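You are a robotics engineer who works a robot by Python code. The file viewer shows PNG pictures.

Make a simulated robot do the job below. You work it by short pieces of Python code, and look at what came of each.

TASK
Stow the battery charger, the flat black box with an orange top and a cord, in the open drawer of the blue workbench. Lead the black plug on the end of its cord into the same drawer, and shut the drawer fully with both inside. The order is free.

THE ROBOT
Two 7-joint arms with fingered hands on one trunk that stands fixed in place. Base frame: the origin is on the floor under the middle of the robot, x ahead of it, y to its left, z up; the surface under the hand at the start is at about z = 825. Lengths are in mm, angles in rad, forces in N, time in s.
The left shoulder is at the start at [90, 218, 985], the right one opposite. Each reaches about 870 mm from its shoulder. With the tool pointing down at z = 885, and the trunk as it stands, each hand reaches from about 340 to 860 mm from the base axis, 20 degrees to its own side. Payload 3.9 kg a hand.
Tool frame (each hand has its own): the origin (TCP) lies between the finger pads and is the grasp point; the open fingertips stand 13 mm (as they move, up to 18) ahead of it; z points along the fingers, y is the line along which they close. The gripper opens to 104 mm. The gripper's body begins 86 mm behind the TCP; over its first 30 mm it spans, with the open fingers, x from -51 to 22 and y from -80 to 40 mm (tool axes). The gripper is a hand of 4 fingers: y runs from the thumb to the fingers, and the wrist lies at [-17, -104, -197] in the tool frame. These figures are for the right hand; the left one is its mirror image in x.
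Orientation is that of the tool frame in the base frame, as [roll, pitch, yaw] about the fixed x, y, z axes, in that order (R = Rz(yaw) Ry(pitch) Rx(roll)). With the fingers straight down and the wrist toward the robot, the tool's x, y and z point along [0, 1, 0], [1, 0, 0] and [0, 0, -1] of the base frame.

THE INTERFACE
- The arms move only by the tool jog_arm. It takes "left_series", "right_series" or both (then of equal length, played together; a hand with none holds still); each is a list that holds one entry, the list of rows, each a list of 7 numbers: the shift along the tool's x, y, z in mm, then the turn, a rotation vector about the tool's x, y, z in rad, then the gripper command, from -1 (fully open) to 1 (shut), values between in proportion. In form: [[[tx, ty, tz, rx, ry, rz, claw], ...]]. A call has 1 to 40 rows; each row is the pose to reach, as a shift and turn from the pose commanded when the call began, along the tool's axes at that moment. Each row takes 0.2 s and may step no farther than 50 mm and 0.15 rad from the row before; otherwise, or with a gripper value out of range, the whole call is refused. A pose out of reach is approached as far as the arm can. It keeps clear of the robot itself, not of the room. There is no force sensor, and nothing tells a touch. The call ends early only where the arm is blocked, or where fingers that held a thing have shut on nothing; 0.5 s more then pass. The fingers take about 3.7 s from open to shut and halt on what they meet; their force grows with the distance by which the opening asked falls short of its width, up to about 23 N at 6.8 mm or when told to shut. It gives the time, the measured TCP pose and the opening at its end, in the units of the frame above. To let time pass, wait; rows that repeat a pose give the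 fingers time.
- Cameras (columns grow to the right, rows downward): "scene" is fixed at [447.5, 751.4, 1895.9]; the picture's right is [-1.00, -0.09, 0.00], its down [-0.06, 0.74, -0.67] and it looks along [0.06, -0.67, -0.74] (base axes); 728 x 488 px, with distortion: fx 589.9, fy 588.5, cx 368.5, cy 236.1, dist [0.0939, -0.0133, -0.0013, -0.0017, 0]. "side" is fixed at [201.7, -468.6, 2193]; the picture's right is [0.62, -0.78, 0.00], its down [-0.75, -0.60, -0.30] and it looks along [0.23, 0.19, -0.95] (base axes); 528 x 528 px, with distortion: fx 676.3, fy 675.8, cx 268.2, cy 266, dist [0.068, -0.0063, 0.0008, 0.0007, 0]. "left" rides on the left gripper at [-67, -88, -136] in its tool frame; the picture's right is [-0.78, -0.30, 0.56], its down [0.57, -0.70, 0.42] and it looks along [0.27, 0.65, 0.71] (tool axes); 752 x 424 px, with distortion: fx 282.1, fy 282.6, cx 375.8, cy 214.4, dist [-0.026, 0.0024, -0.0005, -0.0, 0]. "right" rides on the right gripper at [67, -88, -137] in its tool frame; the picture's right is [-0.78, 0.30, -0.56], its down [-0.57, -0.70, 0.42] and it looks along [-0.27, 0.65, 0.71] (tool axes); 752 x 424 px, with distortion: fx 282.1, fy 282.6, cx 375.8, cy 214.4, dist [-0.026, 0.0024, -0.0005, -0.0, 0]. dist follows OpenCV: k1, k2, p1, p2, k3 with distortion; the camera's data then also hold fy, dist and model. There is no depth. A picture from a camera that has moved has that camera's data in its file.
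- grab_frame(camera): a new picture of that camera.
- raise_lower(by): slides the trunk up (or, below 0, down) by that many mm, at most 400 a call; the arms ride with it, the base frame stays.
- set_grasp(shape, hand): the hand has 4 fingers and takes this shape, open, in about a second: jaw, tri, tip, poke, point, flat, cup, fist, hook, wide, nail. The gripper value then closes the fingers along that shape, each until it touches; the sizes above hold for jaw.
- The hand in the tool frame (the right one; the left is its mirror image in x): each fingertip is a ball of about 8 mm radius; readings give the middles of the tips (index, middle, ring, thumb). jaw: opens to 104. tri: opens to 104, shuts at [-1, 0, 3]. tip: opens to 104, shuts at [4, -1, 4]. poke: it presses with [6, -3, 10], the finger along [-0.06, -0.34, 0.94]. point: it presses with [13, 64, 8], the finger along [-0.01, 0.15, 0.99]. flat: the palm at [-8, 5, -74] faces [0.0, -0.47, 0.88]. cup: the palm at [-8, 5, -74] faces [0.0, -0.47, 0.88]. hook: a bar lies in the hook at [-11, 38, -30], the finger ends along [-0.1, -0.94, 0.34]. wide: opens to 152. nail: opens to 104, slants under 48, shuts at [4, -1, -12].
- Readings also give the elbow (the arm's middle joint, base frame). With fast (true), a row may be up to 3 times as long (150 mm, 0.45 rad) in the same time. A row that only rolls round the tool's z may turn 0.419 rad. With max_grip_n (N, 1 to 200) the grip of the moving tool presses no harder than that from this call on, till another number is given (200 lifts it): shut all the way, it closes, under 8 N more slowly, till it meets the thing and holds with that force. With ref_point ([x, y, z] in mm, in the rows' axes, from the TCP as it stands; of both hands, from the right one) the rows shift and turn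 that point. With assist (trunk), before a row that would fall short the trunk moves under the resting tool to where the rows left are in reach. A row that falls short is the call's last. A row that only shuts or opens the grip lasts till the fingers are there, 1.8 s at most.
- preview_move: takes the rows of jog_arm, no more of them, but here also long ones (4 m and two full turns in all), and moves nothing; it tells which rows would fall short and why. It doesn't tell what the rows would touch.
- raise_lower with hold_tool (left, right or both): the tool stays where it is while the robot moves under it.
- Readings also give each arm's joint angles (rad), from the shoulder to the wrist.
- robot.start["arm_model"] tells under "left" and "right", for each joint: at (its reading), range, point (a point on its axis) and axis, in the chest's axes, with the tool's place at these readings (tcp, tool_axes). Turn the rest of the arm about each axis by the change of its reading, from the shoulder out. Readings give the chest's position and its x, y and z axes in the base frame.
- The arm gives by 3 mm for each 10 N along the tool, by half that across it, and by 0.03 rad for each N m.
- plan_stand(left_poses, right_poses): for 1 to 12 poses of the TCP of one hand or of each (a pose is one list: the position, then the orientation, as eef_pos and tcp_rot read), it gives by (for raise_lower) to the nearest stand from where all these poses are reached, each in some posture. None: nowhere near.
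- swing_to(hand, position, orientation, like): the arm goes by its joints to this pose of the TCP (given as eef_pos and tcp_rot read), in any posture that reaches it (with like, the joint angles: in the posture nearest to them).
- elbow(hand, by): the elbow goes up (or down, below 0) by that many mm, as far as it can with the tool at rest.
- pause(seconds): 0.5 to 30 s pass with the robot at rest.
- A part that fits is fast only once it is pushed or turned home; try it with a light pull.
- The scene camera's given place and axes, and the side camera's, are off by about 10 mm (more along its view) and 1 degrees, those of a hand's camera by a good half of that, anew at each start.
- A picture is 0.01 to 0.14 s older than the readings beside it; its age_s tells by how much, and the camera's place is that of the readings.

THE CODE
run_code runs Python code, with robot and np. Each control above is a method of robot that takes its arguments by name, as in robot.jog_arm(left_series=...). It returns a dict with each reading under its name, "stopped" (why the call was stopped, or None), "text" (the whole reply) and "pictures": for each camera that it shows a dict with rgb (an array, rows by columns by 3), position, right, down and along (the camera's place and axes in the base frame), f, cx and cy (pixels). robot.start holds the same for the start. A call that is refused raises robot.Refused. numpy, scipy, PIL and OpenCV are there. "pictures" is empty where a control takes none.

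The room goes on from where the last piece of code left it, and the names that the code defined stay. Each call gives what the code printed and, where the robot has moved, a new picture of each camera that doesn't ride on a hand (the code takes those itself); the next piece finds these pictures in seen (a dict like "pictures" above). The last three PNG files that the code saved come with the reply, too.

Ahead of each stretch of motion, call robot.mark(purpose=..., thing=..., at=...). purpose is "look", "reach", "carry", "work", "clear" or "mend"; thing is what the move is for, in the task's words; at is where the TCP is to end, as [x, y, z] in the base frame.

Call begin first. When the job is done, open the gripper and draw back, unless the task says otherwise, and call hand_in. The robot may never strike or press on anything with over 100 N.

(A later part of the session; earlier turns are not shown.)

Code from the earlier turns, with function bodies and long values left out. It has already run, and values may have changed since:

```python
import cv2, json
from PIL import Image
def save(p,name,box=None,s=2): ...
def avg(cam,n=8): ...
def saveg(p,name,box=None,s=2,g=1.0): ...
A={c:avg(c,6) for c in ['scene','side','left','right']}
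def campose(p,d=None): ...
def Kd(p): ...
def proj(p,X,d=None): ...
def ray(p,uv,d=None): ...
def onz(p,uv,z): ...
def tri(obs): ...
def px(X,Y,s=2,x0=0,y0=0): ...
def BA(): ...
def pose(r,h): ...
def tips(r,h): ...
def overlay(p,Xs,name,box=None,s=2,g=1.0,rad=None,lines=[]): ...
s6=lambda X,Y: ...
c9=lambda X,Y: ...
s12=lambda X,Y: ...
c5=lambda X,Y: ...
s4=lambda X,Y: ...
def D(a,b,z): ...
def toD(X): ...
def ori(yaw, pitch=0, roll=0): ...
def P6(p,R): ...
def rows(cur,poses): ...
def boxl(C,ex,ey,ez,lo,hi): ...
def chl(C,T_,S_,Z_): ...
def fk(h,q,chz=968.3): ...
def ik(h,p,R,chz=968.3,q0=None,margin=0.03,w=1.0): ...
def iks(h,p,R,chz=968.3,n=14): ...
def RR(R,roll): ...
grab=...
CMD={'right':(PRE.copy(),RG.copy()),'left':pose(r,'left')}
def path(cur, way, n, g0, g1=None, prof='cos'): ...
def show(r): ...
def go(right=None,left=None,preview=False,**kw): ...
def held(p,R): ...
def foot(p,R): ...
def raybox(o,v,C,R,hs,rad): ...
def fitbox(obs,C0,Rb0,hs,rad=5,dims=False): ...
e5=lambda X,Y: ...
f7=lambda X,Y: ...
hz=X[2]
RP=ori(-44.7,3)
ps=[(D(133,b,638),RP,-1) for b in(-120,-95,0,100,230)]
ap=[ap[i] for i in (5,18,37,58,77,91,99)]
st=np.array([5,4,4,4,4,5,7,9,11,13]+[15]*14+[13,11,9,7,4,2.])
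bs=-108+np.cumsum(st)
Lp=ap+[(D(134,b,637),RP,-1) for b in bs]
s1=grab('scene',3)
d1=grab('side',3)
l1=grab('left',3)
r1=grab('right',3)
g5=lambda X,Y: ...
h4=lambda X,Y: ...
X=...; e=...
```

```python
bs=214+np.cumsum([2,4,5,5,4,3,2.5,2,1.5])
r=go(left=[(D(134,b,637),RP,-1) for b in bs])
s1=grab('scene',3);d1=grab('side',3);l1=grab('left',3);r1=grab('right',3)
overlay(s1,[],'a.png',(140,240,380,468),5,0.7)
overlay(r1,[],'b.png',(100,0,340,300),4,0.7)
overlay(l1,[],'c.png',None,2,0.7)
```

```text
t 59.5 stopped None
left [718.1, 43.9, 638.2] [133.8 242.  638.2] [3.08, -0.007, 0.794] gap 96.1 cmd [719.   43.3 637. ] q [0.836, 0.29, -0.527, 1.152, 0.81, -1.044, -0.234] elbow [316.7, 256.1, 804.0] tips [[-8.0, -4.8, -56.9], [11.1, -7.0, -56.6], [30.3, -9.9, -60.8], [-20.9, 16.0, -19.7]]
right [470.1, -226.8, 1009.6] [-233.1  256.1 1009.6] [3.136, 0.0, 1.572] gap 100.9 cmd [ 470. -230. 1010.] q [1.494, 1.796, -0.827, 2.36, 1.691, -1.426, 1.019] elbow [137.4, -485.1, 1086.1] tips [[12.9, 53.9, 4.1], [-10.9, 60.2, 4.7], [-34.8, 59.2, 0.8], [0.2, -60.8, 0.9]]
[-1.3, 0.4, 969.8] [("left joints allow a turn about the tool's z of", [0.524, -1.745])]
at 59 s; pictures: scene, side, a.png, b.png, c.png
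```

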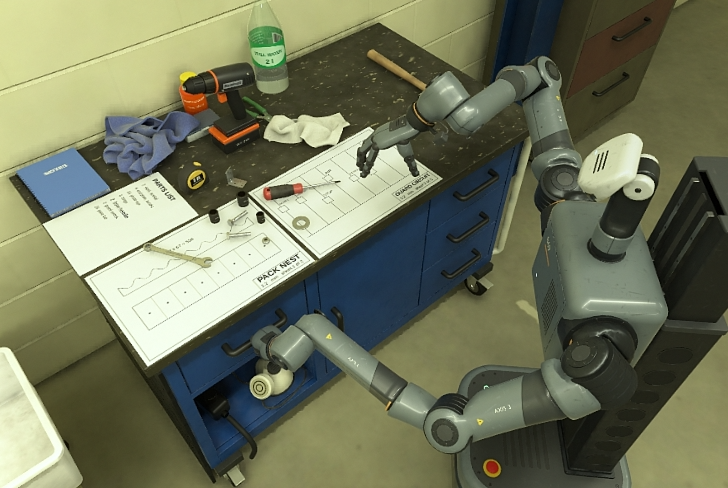

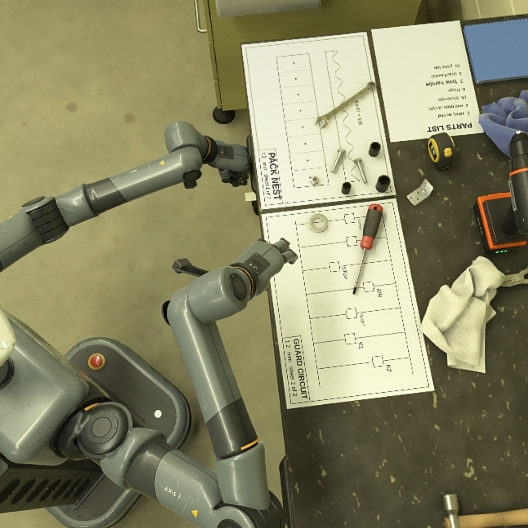

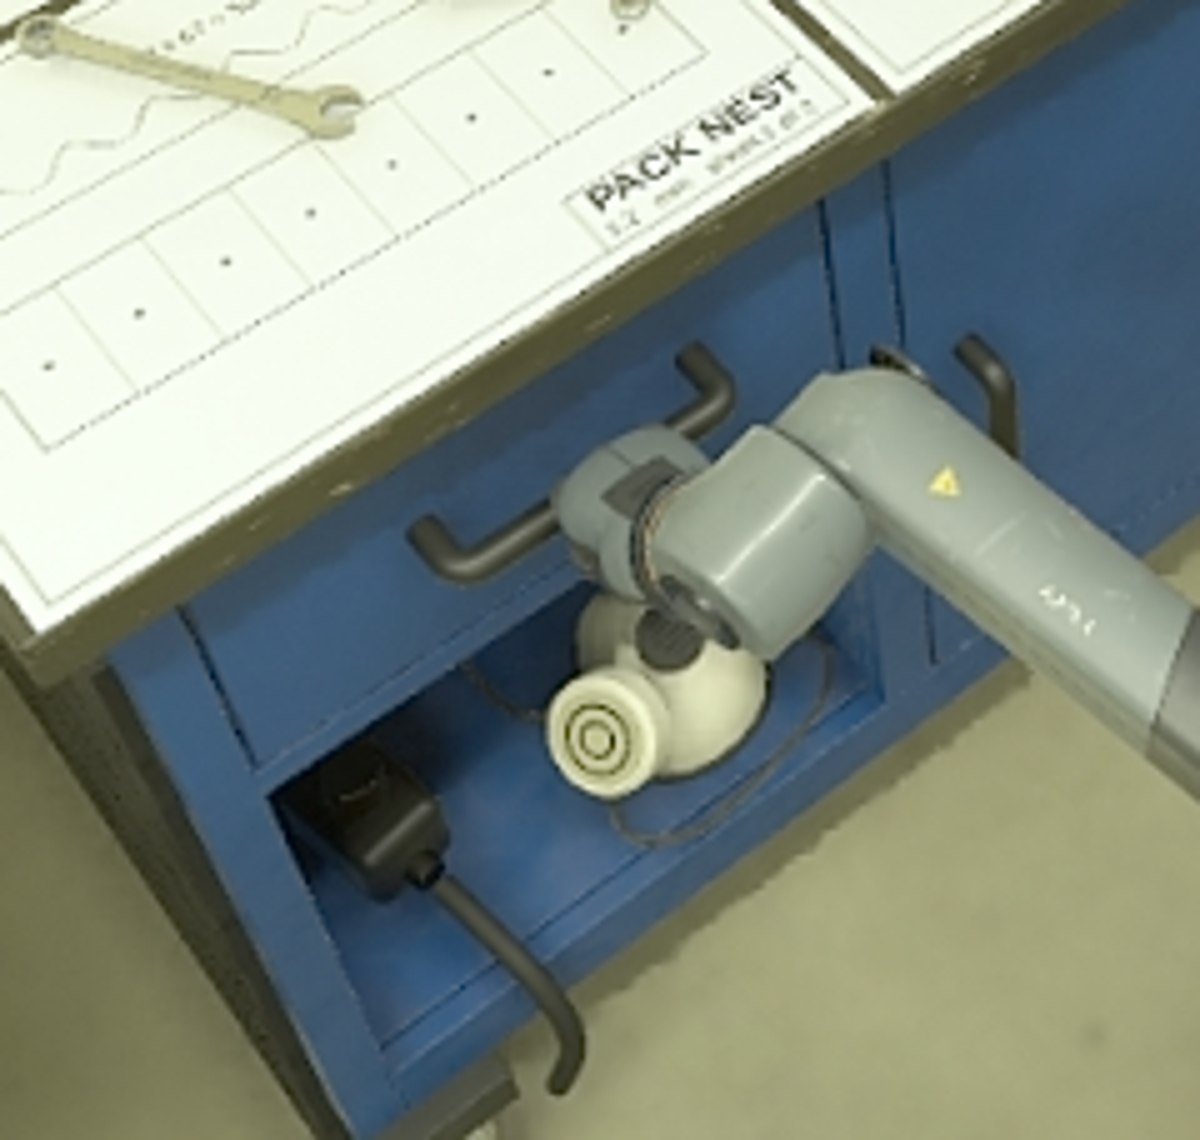

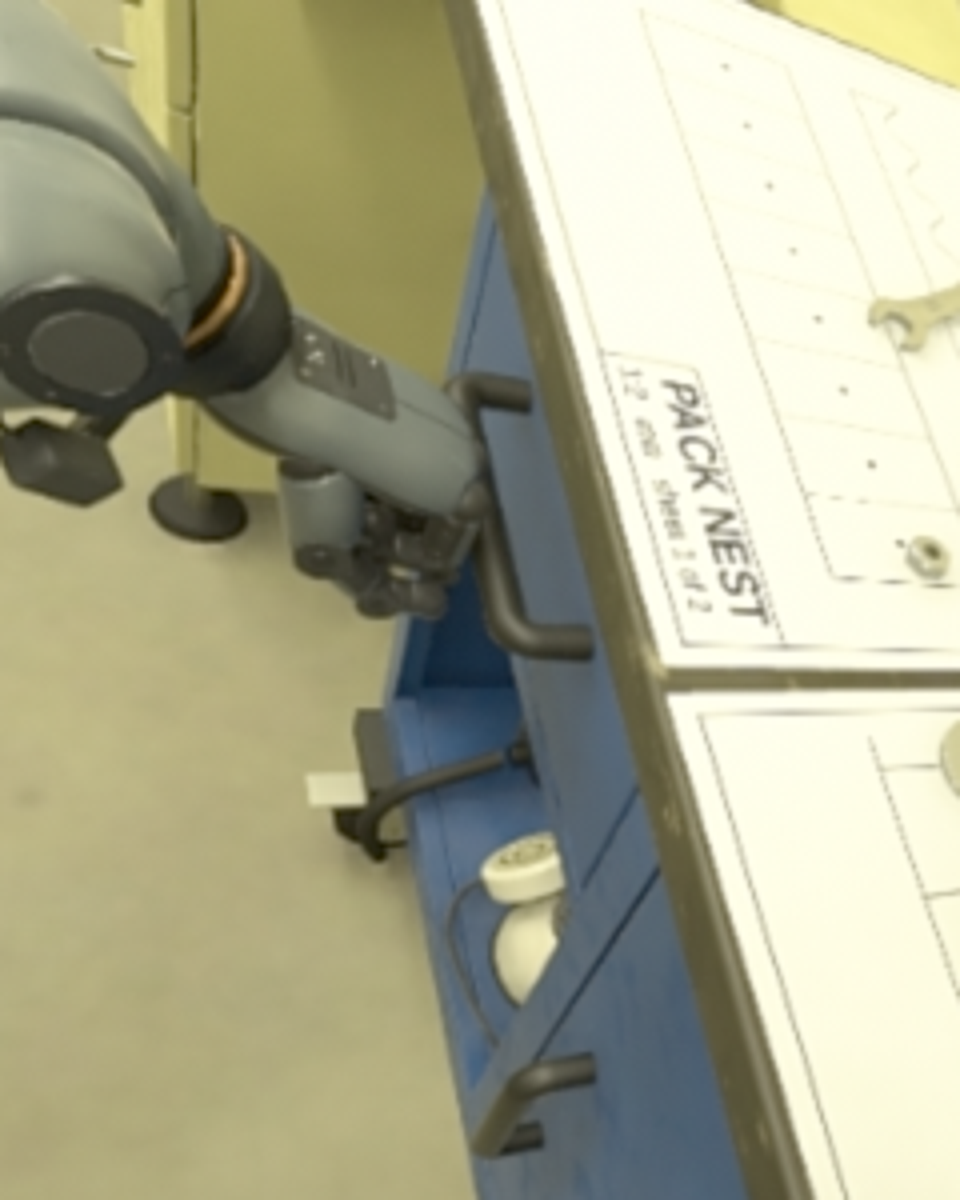

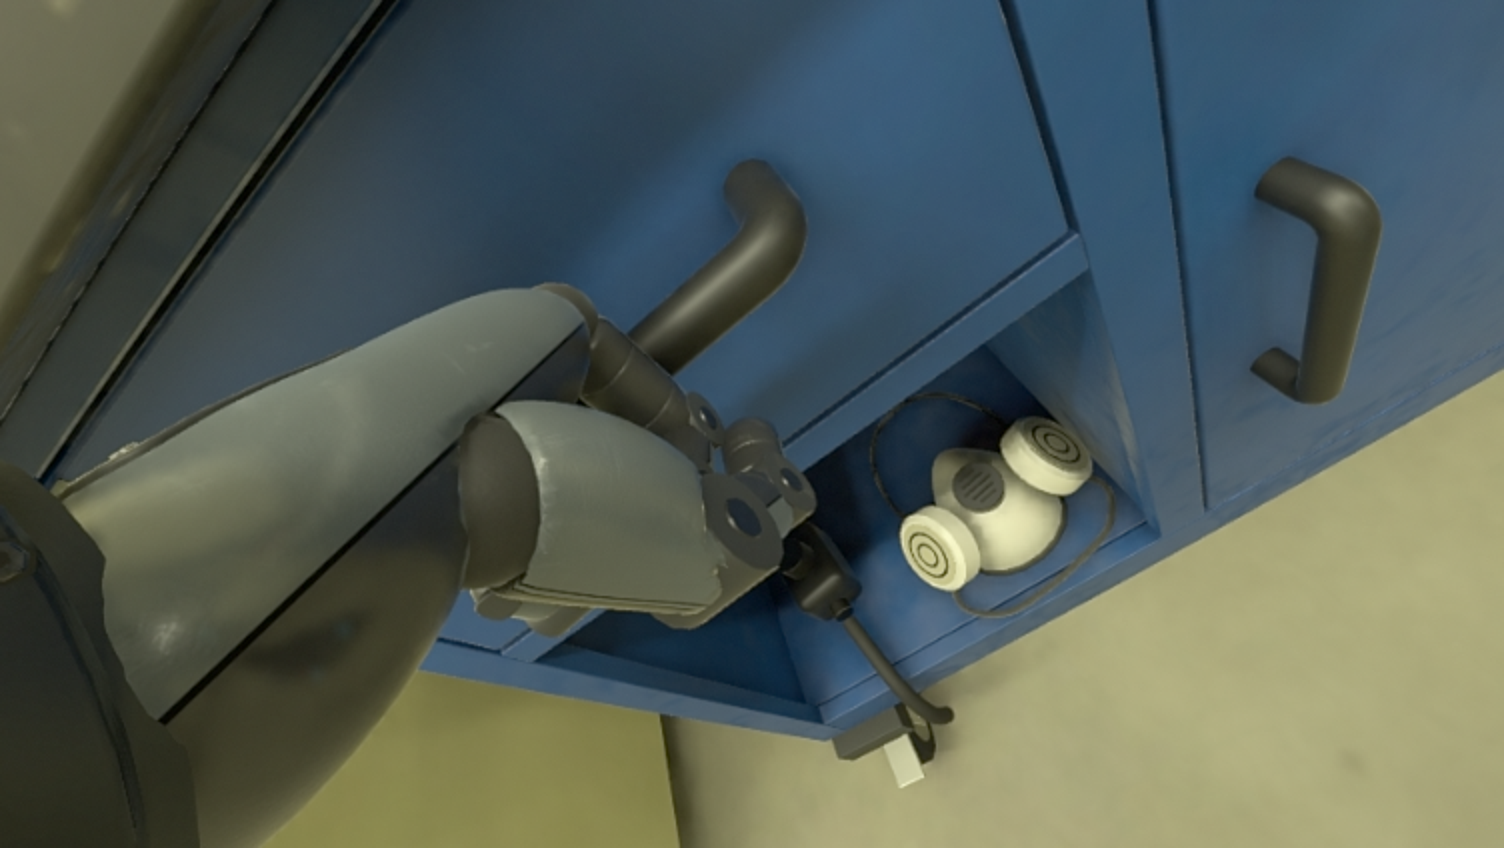

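```python
s_closed=s1
E=D(134,70,710)
robot.mark(purpose='clear',thing='drawer of the blue workbench',at=[float(v) for v in E])
r=go(left=path(CMD['left'],[(D(134,185,648),RP),(E,ori(-44.7,8))],9,-1))
r=robot.set_grasp(shape='jaw',hand='left');show(r)
s1=grab('scene',4);d1=grab('side',4);l1=grab('left',3);r1=grab('right',3)
a=cv2.cvtColor(s_closed['rgb'].astype('float32'),cv2.COLOR_RGB2GRAY)[336:362,216:244];b=cv2.cvtColor(s1['rgb'].astype('float32'),cv2.COLOR_RGB2GRAY)[336:362,216:244]
print('handle shift px',cv2.phaseCorrelate(a,b))
Image.fromarray(np.vstack([A['scene']['rgb'],s1['rgb']]).astype('uint8')).resize((1092,1464)).save('a.png')
overlay(r1,[],'b.png',(100,0,340,300),4,0.7)
overlay(l1,[],'c.png',None,2,0.7)
```

```text
t 61.6 stopped None
left [597.6, 164.1, 710.5] [134.5  71.8 710.5] [3.002, -0.001, 0.792] gap 96.1 cmd [596. 165. 710.] q [0.384, 0.614, -0.251, 1.939, 0.925, -1.283, -0.175] elbow [209.9, 373.8, 760.6] tips [[-8.0, -4.8, -56.9], [10.9, -8.2, -55.7], [30.3, -9.9, -60.8], [-20.9, 16.0, -19.7]]
right [471.3, -229.9, 1007.6] [-234.4  259.1 1007.6] [3.138, -0.001, 1.572] gap 100.9 cmd [ 470. -230. 1010.] q [1.492, 1.799, -0.826, 2.361, 1.693, -1.424, 1.018] elbow [135.0, -485.3, 1087.6] tips [[12.9, 53.9, 4.1], [-10.9, 60.2, 4.7], [-34.8, 59.2, 0.8], [0.2, -60.8, 0.9]]
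[0.2, 0.1, 969.4] [("left joints allow a turn about the tool's z of", [3.142, -2.094])]
t 62.5 stopped None
left [597.8, 164.1, 710.1] [134.6  71.9 710.1] [3.008, 0.0, 0.792] gap 93.5 cmd [596. 165. 710.] q [0.386, 0.614, -0.251, 1.937, 0.925, -1.285, -0.176] elbow [208.0, 375.1, 759.2] tips [[-11.6, 54.7, 4.5], [10.9, 56.1, 3.6], [33.2, 48.4, 2.3], [-3.2, -56.3, 2.8]]
right [471.3, -229.9, 1007.6] [-234.4  259.1 1007.6] [3.138, -0.001, 1.572] gap 100.9 cmd [ 470. -230. 1010.] q [1.492, 1.798, -0.826, 2.361, 1.693, -1.424, 1.018] elbow [135.0, -485.3, 1087.6] tips [[12.9, 53.9, 4.1], [-10.9, 60.2, 4.7], [-34.8, 59.2, 0.8], [0.2, -60.8, 0.9]]
[0.2, -0.0, 969.4] []
handle shift px ((0.07600802927768946, 0.5576962066666056), 1.0015944560368857)
at 66 s; pictures: scene, side, a.png, b.png, c.png
```

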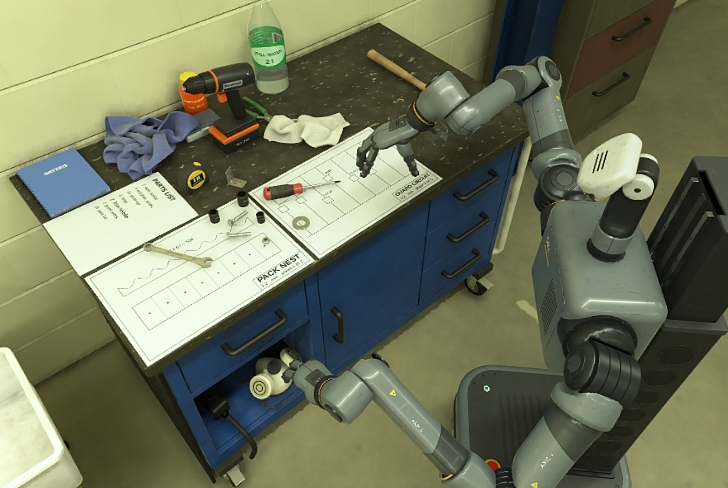

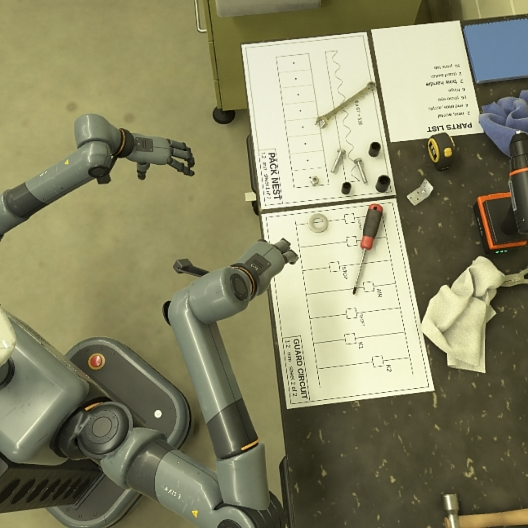

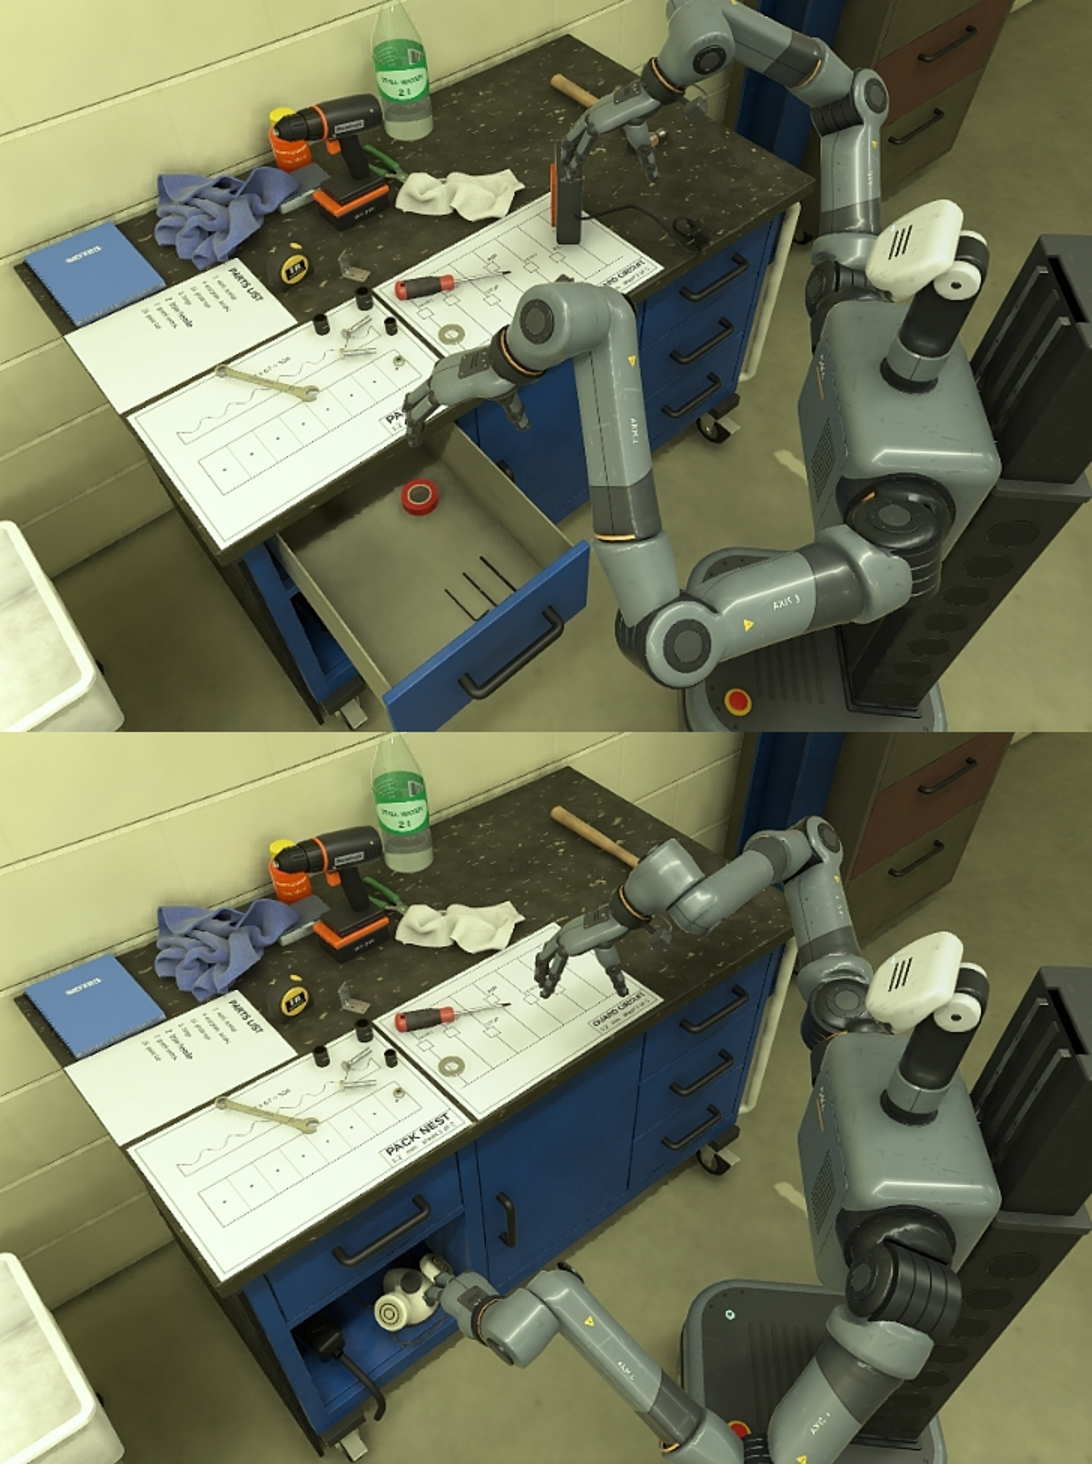

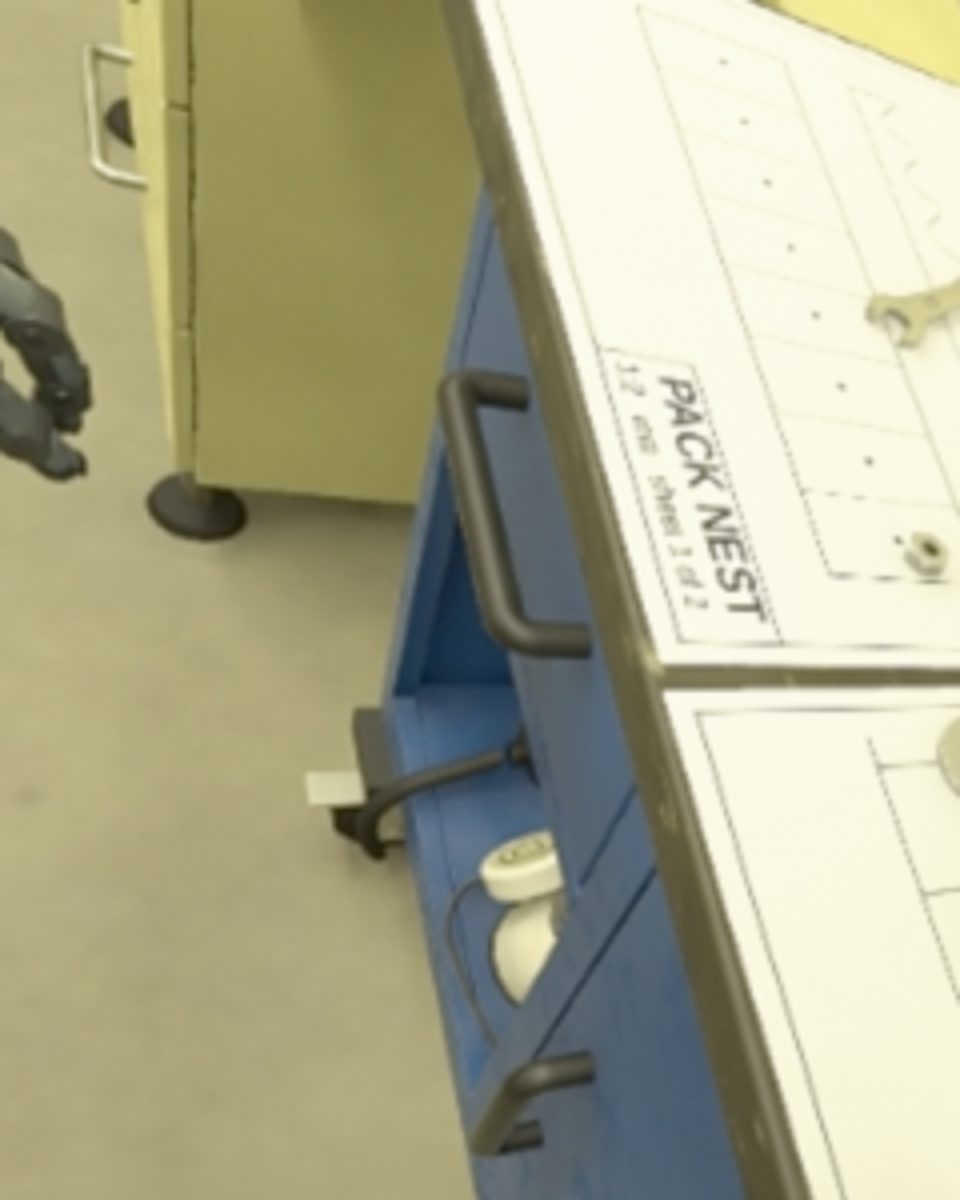

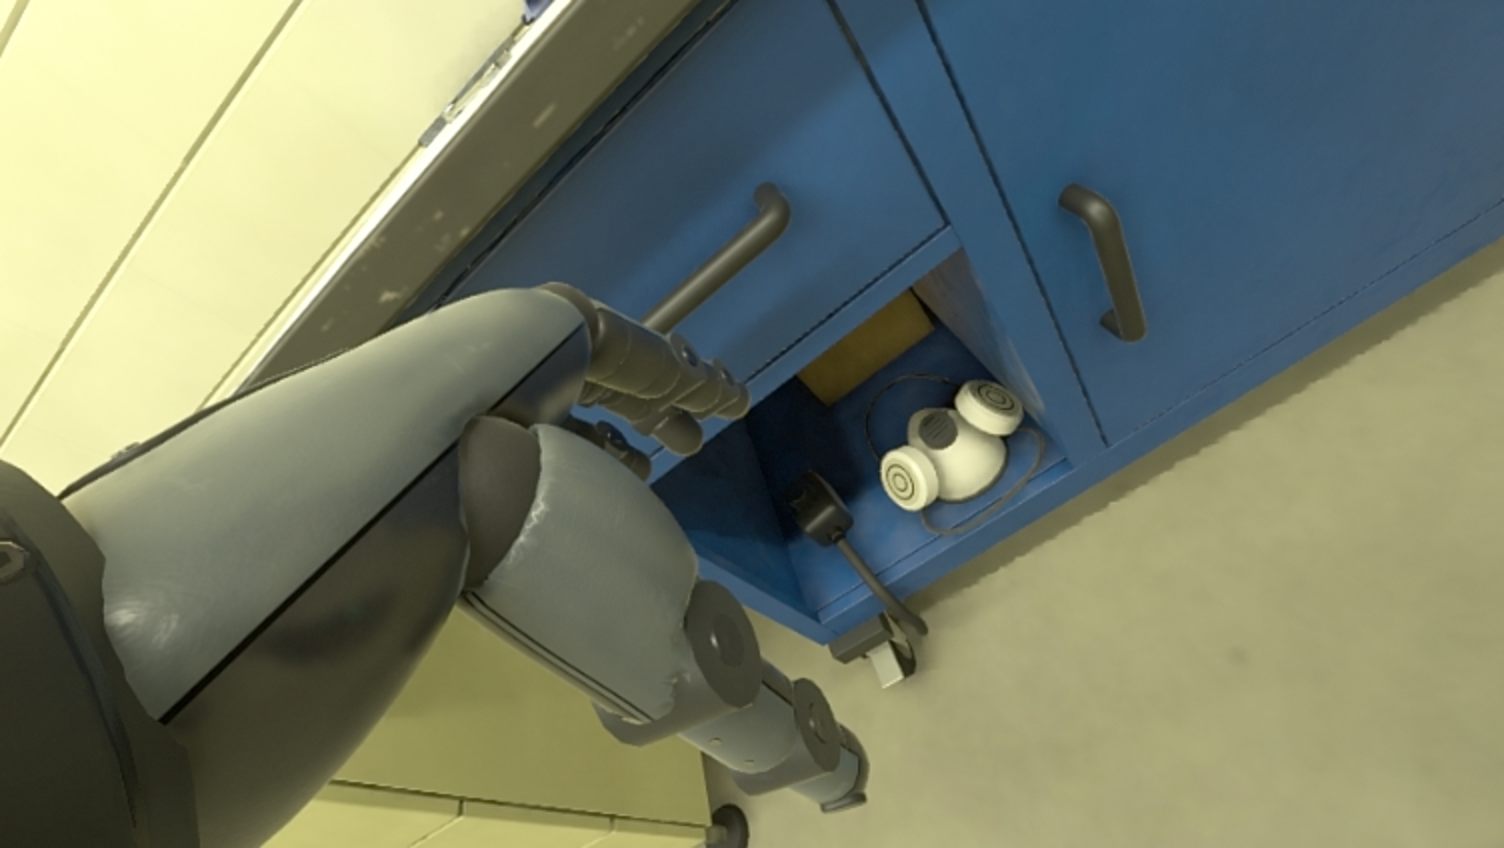

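Request:
hand_in()

```text
Handed in.
```

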